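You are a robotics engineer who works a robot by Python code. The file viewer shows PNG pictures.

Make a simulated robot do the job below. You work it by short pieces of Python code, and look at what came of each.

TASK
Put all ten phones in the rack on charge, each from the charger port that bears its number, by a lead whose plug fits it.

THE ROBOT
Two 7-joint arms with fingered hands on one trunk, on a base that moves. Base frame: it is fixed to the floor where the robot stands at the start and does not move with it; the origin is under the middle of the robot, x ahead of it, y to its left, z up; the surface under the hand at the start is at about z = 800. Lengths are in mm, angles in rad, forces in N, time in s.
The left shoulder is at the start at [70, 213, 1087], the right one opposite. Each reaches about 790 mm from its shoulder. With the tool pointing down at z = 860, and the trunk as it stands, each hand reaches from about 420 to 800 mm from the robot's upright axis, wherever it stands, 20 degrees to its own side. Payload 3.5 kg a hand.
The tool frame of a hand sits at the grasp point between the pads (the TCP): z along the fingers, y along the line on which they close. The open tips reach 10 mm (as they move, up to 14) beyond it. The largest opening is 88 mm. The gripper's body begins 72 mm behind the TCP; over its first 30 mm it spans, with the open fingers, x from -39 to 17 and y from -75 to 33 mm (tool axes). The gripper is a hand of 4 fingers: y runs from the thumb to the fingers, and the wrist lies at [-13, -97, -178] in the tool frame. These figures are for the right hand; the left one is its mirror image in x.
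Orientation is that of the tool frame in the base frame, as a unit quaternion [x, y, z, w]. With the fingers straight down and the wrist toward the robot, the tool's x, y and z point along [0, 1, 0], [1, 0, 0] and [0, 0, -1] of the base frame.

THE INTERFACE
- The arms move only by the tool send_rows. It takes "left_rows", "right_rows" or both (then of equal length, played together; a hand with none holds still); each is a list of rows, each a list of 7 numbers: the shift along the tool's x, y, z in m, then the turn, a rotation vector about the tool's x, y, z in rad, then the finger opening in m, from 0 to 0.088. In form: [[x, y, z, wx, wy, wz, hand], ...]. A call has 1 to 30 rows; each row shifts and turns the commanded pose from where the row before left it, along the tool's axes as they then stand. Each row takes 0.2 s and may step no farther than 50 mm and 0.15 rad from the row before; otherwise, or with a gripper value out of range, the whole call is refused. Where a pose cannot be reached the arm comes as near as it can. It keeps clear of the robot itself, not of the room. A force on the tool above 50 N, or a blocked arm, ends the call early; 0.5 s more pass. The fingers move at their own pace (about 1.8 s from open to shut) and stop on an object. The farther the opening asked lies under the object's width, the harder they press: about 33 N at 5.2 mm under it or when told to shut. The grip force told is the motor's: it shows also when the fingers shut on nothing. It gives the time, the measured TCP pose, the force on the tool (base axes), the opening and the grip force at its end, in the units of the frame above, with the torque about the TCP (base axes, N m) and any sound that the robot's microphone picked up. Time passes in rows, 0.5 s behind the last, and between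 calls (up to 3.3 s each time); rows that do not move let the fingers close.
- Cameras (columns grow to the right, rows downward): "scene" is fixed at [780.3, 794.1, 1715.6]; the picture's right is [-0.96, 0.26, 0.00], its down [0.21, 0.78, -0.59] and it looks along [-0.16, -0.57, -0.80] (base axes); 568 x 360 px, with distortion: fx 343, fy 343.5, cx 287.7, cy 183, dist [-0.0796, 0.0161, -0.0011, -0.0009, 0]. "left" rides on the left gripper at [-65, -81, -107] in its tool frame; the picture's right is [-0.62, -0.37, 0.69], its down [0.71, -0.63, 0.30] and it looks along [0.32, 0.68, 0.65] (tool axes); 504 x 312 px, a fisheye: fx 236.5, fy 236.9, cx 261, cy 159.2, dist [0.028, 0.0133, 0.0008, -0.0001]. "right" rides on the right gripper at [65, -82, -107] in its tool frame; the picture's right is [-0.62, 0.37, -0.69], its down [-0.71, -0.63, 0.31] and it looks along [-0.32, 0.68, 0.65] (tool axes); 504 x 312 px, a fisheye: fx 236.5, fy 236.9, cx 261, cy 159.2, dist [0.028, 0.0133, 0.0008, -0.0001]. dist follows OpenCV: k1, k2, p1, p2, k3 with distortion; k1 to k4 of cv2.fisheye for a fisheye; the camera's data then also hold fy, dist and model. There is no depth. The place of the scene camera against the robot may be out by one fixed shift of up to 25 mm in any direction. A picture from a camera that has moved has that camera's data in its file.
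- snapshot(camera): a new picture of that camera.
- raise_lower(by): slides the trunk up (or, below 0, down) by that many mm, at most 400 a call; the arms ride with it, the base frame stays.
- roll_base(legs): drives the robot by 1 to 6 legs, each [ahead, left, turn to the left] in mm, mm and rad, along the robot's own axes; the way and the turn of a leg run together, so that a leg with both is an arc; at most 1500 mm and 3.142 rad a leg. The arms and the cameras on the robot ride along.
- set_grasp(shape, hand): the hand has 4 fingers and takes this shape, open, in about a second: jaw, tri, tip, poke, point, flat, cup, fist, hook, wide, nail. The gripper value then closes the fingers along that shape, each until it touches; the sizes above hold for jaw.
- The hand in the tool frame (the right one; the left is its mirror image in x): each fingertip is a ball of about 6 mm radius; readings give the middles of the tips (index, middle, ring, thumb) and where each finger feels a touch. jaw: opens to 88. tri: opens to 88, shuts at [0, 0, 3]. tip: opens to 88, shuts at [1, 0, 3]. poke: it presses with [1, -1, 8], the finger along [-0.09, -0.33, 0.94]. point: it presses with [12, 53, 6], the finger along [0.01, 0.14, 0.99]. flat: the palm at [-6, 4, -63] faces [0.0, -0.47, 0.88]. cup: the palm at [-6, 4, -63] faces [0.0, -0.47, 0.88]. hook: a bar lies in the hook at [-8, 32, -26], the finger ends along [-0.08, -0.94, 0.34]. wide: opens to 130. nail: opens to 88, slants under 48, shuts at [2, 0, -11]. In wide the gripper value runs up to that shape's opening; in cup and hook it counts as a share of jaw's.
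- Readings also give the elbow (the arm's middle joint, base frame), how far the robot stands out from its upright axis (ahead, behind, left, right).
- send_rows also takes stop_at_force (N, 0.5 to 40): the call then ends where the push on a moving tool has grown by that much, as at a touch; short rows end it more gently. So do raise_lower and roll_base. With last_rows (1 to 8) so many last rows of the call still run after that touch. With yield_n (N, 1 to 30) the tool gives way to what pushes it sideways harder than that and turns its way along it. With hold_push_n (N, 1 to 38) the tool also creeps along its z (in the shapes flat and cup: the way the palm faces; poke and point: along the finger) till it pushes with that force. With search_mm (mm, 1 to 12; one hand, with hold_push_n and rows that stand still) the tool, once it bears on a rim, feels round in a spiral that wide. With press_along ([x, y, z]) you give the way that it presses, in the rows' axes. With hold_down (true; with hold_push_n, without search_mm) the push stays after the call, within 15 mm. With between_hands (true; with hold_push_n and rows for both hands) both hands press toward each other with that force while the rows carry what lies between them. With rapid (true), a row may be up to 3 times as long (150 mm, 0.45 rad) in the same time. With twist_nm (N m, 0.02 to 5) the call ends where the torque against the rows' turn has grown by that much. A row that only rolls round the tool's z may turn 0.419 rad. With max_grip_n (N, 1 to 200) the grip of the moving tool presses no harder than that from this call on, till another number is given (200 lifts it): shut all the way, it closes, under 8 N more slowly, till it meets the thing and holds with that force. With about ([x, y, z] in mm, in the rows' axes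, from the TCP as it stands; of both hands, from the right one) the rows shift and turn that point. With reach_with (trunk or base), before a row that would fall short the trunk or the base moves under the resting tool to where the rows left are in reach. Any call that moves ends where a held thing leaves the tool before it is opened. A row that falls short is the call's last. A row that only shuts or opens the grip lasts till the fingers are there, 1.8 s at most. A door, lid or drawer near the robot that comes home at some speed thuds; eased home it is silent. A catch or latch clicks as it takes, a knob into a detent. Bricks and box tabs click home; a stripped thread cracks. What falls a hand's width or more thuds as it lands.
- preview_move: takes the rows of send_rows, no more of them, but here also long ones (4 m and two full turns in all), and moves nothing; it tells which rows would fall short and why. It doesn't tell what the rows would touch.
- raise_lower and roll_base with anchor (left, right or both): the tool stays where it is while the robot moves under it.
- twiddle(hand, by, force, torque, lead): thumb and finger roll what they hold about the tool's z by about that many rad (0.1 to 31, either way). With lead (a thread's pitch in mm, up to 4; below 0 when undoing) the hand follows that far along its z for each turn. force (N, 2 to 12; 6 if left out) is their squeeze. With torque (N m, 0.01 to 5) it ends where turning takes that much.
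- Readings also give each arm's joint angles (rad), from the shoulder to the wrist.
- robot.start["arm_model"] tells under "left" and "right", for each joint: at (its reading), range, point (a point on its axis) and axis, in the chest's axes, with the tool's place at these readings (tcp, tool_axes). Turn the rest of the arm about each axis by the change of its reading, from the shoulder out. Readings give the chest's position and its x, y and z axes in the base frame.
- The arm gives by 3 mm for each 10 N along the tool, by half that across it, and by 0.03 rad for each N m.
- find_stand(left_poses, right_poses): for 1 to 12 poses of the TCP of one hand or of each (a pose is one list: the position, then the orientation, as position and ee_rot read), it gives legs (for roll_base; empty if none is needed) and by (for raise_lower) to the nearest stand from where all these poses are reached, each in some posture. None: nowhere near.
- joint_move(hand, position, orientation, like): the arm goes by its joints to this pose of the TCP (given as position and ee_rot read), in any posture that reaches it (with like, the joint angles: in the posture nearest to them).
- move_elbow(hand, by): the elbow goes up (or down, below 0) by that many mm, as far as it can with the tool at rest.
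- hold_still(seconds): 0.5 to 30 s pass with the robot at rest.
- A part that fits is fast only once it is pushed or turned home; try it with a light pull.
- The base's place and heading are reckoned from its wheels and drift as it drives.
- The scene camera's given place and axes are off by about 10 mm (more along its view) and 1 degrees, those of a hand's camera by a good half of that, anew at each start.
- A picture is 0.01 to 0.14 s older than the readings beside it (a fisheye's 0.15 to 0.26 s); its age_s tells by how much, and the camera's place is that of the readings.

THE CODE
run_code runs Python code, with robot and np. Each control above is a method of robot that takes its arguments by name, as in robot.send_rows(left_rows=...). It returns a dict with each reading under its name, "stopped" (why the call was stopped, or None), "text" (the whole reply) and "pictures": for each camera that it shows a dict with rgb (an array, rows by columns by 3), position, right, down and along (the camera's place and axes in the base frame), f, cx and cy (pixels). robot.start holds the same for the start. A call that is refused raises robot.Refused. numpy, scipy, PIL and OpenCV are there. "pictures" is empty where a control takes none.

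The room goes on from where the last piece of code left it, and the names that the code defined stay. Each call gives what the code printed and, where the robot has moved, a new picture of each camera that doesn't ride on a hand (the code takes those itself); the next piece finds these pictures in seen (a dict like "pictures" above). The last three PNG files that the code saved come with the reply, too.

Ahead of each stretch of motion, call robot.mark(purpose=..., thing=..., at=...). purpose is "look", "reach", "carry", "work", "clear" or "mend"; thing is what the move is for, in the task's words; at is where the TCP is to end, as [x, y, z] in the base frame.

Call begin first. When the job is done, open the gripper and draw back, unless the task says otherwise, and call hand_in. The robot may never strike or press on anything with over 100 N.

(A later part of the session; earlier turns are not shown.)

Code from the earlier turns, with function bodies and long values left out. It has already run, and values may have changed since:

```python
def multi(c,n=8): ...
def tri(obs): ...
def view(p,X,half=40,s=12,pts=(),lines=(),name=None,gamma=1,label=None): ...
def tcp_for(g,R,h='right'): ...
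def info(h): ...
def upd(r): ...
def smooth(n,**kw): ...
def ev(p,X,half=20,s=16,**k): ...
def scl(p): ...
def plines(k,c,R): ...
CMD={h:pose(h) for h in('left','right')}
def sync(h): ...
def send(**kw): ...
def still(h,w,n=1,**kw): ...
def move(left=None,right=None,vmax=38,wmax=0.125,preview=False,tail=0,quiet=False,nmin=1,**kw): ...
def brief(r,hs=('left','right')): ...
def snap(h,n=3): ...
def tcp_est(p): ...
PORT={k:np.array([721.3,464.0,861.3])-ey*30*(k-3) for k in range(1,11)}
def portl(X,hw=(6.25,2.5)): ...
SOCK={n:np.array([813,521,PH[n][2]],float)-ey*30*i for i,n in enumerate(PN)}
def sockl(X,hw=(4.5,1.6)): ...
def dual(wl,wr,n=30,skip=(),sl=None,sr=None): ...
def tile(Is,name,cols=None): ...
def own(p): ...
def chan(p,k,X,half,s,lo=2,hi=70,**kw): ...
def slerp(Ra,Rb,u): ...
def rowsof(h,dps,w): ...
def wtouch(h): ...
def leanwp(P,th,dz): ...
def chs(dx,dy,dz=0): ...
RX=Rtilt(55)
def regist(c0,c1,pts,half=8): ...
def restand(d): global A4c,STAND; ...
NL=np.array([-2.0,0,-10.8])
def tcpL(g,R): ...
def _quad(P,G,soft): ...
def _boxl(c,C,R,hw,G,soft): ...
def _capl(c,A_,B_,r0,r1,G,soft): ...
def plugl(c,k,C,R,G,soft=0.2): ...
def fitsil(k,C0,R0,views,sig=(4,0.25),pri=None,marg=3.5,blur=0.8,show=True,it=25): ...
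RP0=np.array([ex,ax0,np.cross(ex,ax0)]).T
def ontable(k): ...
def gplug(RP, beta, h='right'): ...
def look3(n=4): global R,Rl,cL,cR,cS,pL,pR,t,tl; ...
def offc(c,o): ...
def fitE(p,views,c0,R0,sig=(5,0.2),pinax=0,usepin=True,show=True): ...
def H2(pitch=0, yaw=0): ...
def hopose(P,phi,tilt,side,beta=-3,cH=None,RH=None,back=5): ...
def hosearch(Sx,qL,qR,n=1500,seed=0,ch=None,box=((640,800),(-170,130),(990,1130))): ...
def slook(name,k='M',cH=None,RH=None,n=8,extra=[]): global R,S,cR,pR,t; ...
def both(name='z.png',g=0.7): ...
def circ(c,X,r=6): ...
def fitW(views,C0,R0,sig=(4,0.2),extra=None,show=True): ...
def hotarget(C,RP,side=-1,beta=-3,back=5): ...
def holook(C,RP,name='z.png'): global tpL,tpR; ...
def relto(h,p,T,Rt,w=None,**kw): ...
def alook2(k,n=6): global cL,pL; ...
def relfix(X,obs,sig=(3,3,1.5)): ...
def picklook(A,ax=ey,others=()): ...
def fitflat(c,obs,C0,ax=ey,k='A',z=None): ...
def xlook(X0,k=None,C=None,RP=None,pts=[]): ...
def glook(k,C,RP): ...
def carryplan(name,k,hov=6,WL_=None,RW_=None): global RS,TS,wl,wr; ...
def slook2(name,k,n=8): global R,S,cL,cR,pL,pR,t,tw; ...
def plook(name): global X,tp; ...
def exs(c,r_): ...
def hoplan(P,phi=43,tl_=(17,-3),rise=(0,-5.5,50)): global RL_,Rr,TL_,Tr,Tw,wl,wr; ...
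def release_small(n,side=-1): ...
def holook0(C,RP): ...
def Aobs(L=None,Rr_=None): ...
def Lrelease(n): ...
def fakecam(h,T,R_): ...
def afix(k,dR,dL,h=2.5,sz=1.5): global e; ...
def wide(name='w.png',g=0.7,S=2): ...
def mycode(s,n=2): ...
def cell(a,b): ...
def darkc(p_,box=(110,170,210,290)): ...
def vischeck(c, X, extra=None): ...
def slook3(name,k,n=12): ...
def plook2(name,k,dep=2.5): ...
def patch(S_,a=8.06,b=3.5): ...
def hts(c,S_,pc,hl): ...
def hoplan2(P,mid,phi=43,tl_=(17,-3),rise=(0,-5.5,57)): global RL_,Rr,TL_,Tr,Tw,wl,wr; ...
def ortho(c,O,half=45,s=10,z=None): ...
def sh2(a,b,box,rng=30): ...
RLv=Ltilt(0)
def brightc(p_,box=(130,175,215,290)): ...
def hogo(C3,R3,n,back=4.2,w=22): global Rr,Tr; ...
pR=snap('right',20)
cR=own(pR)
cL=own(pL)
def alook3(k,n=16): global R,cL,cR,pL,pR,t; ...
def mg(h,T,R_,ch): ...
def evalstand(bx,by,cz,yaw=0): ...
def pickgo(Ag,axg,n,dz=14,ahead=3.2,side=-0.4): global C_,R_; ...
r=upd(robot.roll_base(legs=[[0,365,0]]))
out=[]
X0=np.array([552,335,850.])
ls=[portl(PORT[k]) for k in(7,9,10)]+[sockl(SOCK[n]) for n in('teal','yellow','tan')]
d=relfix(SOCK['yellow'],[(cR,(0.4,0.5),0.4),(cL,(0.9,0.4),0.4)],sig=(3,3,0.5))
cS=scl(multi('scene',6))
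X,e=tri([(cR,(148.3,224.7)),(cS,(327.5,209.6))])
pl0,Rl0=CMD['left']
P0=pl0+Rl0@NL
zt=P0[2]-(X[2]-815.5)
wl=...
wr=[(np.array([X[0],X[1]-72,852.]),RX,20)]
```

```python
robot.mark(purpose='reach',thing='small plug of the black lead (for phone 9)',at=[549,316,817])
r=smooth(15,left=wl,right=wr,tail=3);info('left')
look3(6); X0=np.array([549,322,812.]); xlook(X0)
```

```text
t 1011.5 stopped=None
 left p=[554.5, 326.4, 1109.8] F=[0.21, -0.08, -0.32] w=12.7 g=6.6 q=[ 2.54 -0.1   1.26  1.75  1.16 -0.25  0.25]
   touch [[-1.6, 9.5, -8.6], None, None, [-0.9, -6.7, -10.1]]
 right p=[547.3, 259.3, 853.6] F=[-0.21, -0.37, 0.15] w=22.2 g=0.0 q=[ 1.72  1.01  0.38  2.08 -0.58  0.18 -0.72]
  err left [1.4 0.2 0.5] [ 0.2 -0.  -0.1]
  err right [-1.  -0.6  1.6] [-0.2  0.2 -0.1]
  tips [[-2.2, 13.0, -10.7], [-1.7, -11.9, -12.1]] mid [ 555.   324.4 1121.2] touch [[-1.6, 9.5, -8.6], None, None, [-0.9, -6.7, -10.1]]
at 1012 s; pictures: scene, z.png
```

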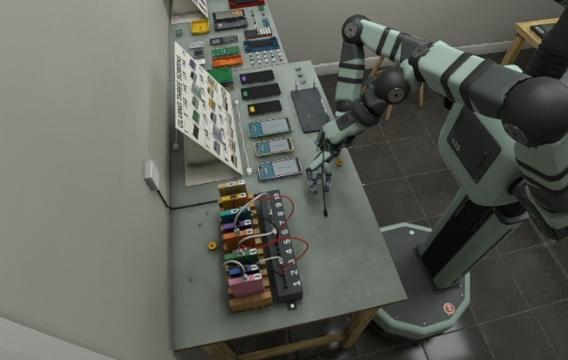

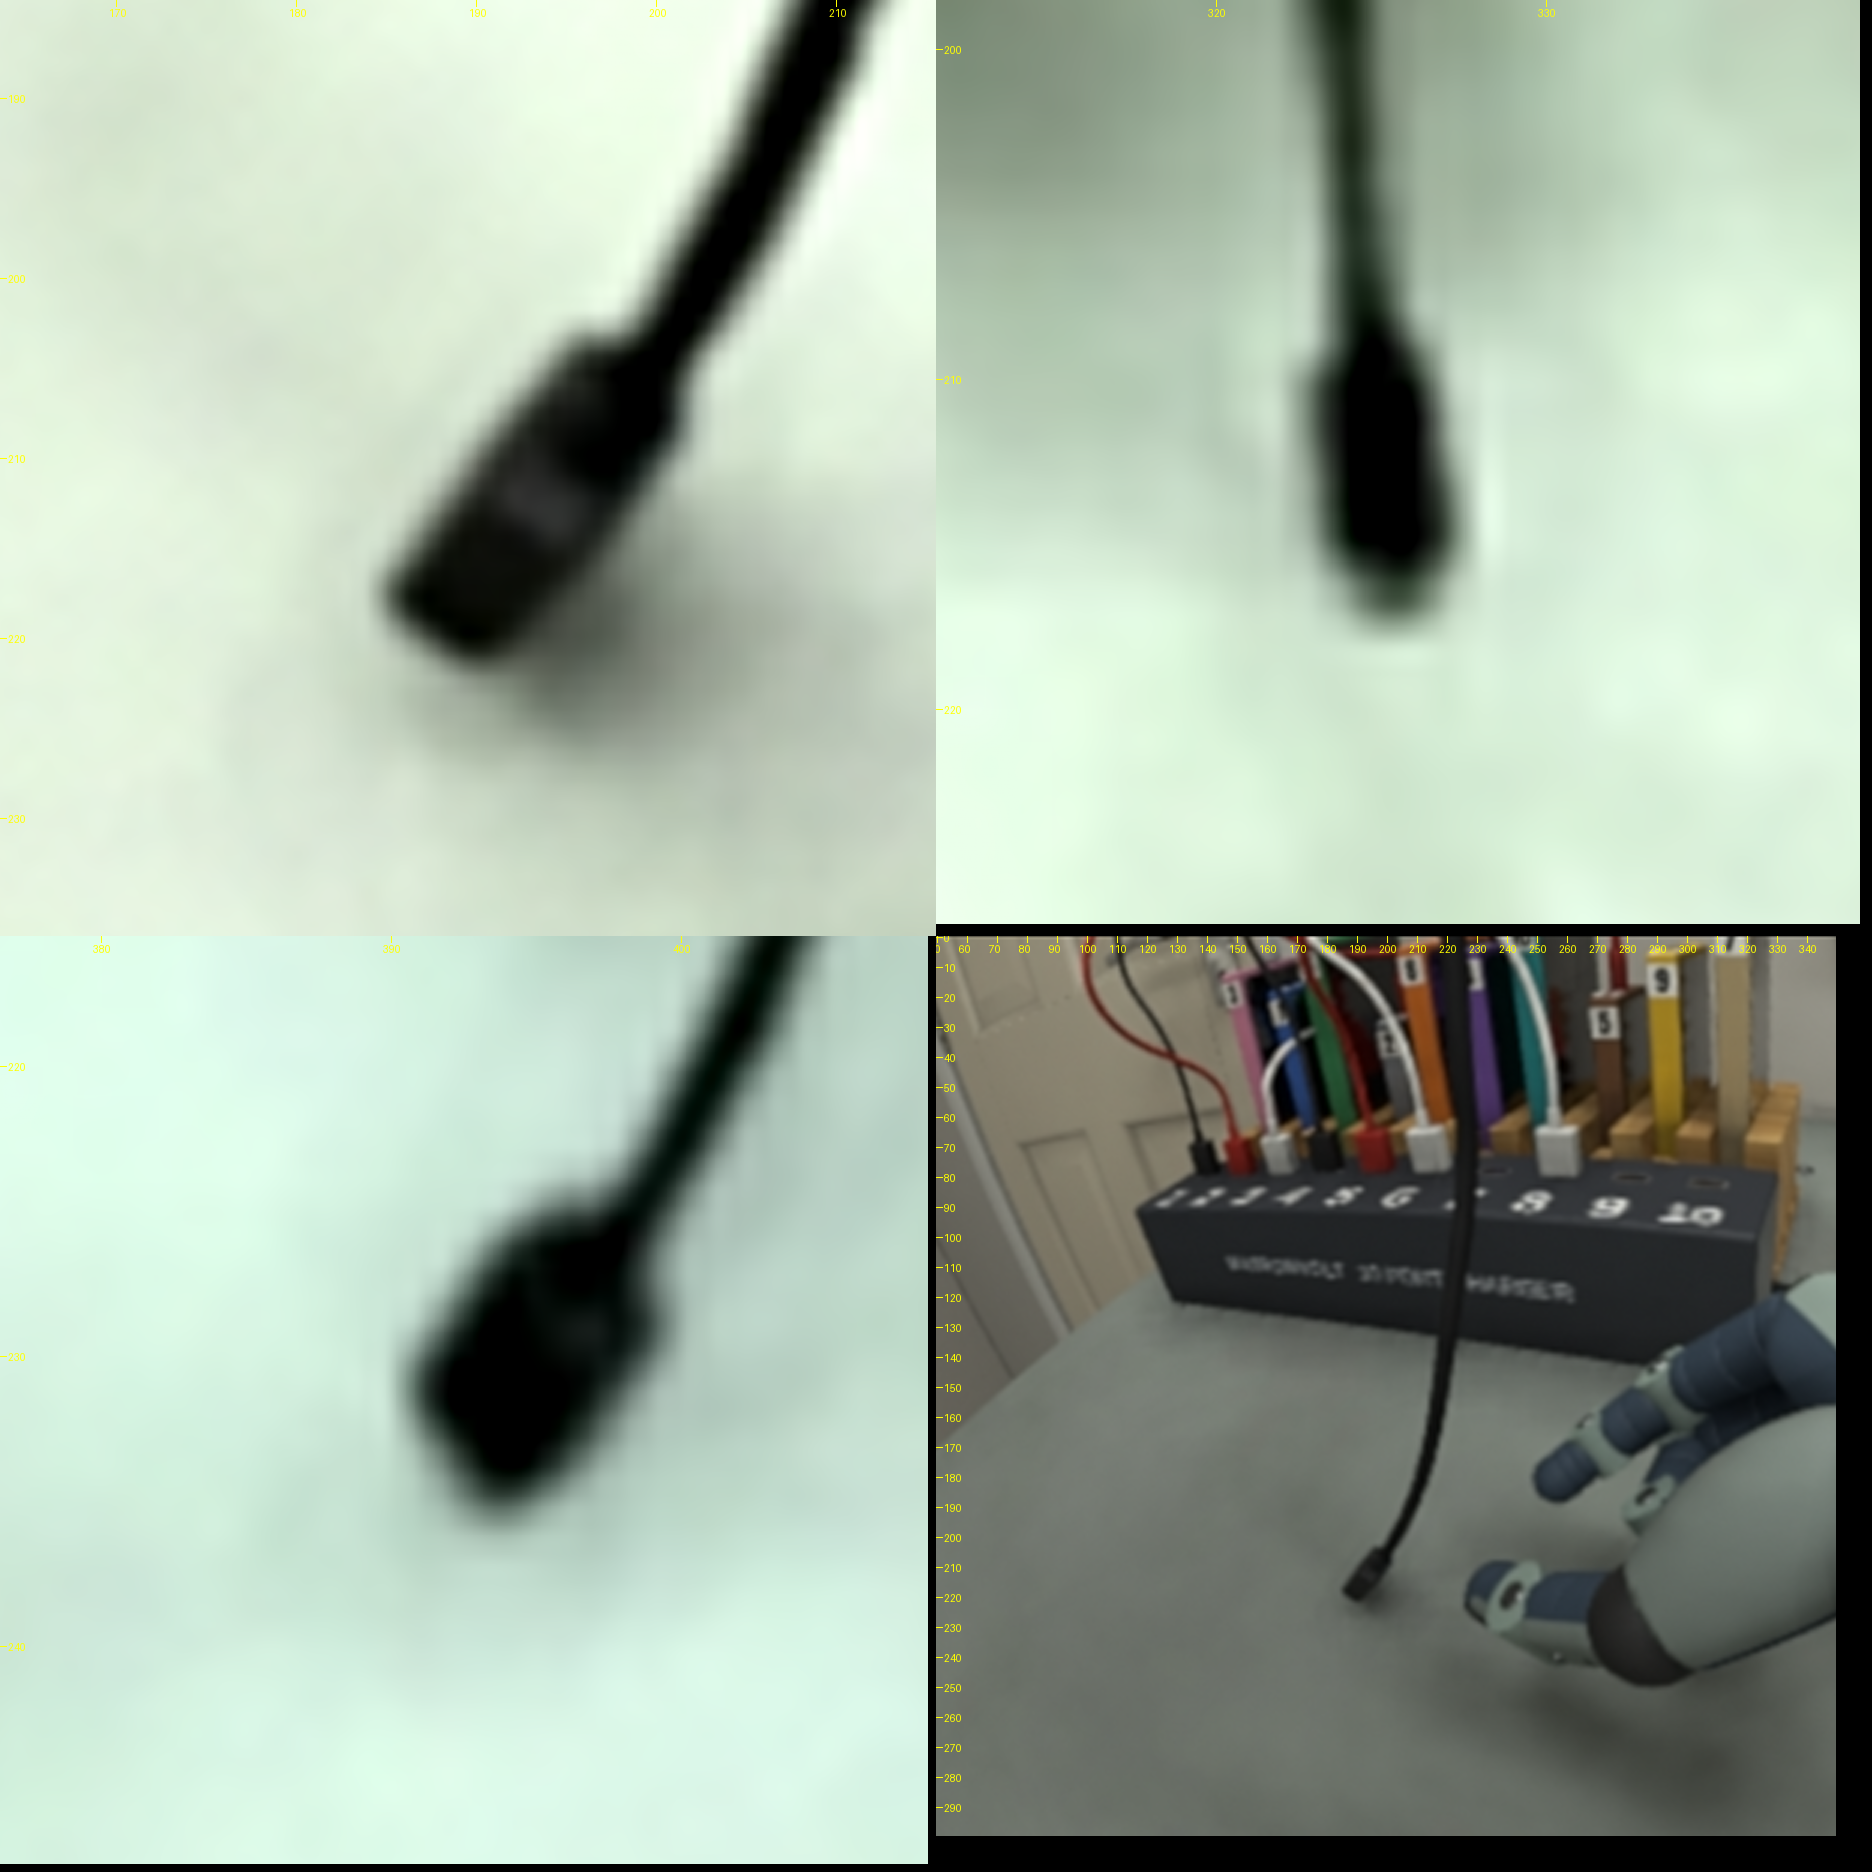

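```python
Xc,e=tri([(cR,(193.3,212)),(cS,(325,212.2))]);print(Xc,e)
CM,RM,Is=fitsil('M',Xc,RP0,[(cR,0.2,None),(cS,1.0,None),(cL,1.5,None)],pri=ontable('M'))
tile([ev(cR,CM,20,22,lines=plines('M',CM,RM)),ev(cL,CM,14,30,lines=plines('M',CM,RM))]+Is[:4],'z.png',2)
```

```text
[549.04 317.99 812.25] [array([ 0.5, -0.3]), array([0.2, 0.1])]
C [548.3 318.3 811.5] axis [ 0.04  0.61 -0.79] wide [1.   0.   0.05] offs [[-0.0, 0.0], [-0.4, 0.1], [0.2, -0.8]] sd [0.53 0.62 0.85] [0.3 0.6 0.7]
at 1012 s; pictures: z.png
```

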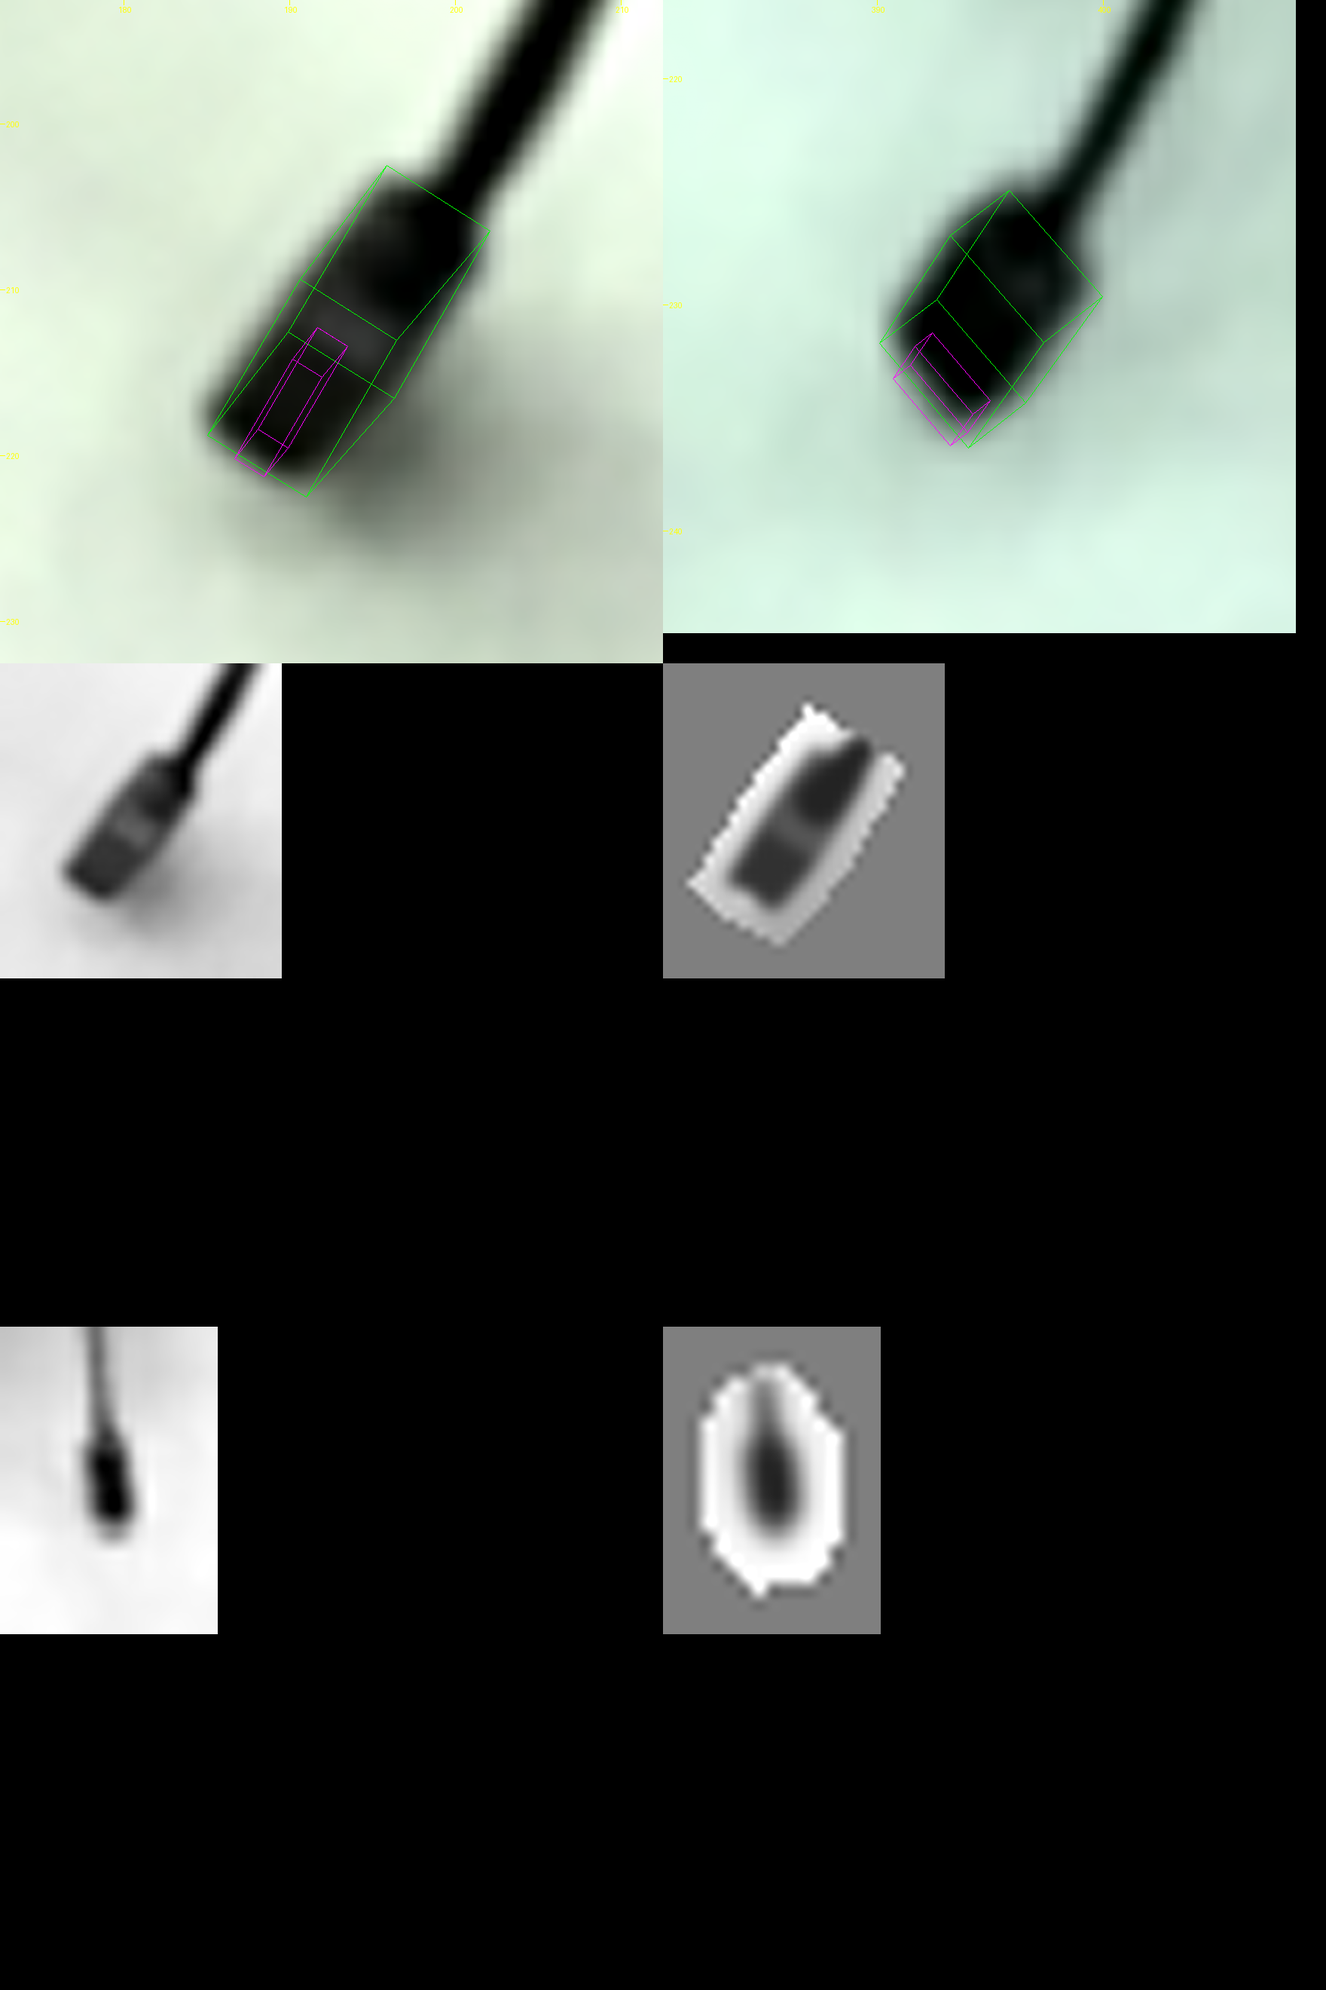

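```python
Rr=gplug(RM,-6.5);g=CM-RM[:,1]*4.8-0.6*Rr[:,0]
T=tcp_for(g,Rr);t,R=tcp_est(pR);d=(CMD['right'][0]-t)*0.7;print(d)
r=move(right=[(T+d-Rr[:,2]*18-Rr[:,0]*5,slerp(CMD['right'][1],Rr,.6),19),(T+d,Rr,19)],nmin=8,tail=3)
look3(6);glook('M',CM,RM)
```

```text
[ 0.84  0.71 -0.61]
t 1013.9 stopped=None
 right p=[550.0, 313.1, 815.2] F=[0.16, 0.19, -0.51] w=20.7 g=0.1 q=[ 1.6   0.78  0.47  2.07 -0.58  0.47 -0.82]
  err right [ 1.2 -0.4 -0.6] [-0.  -0.3  0.2]
pinch in plug [ 0.7 -3.9 -2. ]
at 1014 s; pictures: scene, z.png
```

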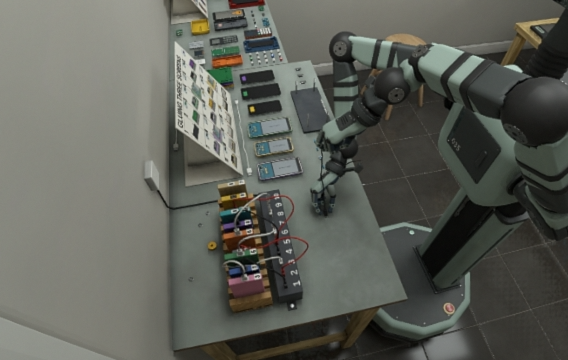

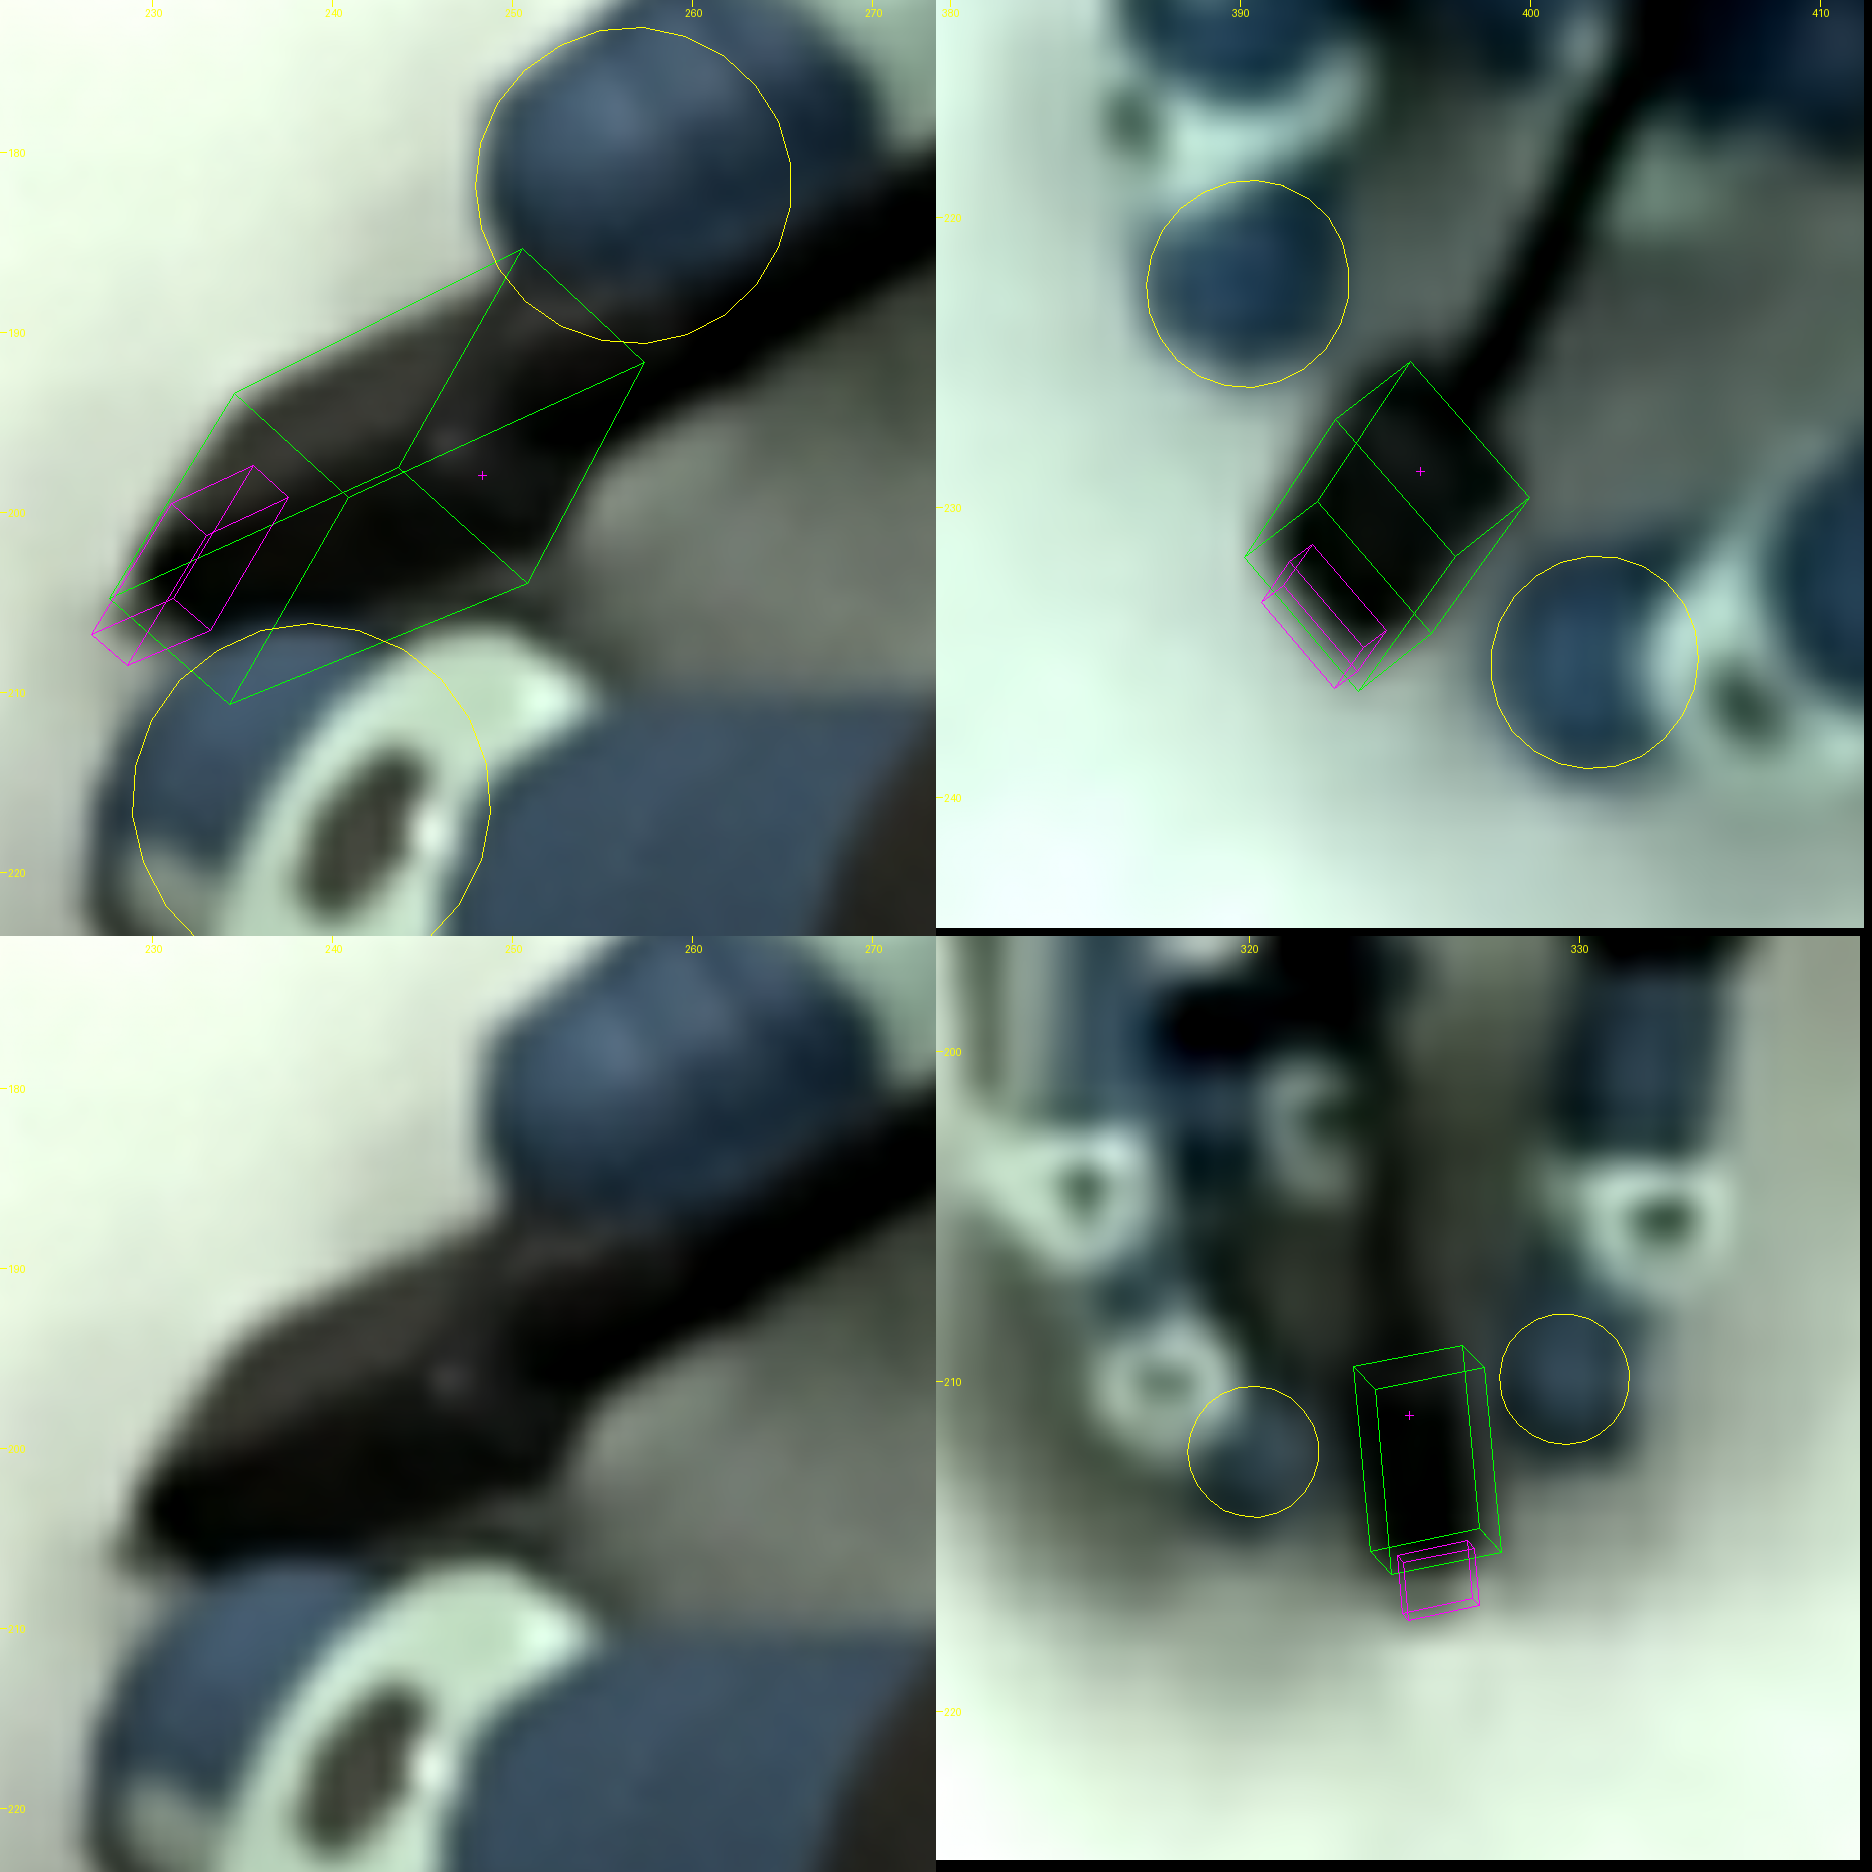

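```python
dv=RM@np.array([-0.3,-0.5,1.0])
r=send(right_rows=rowsof('right',[dv,dv*0],19)+rowsof('right',[dv*0]*2,0),max_grip_n=7);r=still('right',0,2,max_grip_n=9);brief(r,['right']);info('right')
look3(10);glook('M',CM,RM)
tile([chan(cR,(.3,.6,.1),(241,197),20,23,lo=1,hi=55),view(cR,(241,197),20,23,gamma=0.5)],'s.png',2)
```

```text
t 1016.7 stopped=None
 right p=[548.9, 313.0, 816.2] F=[-0.01, -0.12, 0.38] w=8.5 g=9.2 q=[ 1.6   0.78  0.47  2.07 -0.58  0.48 -0.82]
   touch [[0.6, 5.9, 3.4], None, None, [0.4, -5.2, 2.1]]
  tips [[2.2, 8.5, 3.7], [0.0, -9.9, 2.0]] mid [548.3 315.8 814.9] touch [[0.6, 5.9, 3.4], None, None, [0.4, -5.2, 2.1]]
pinch in plug [ 1.2 -4.3  0.1]
at 1017 s; pictures: scene, z.png, s.png
```

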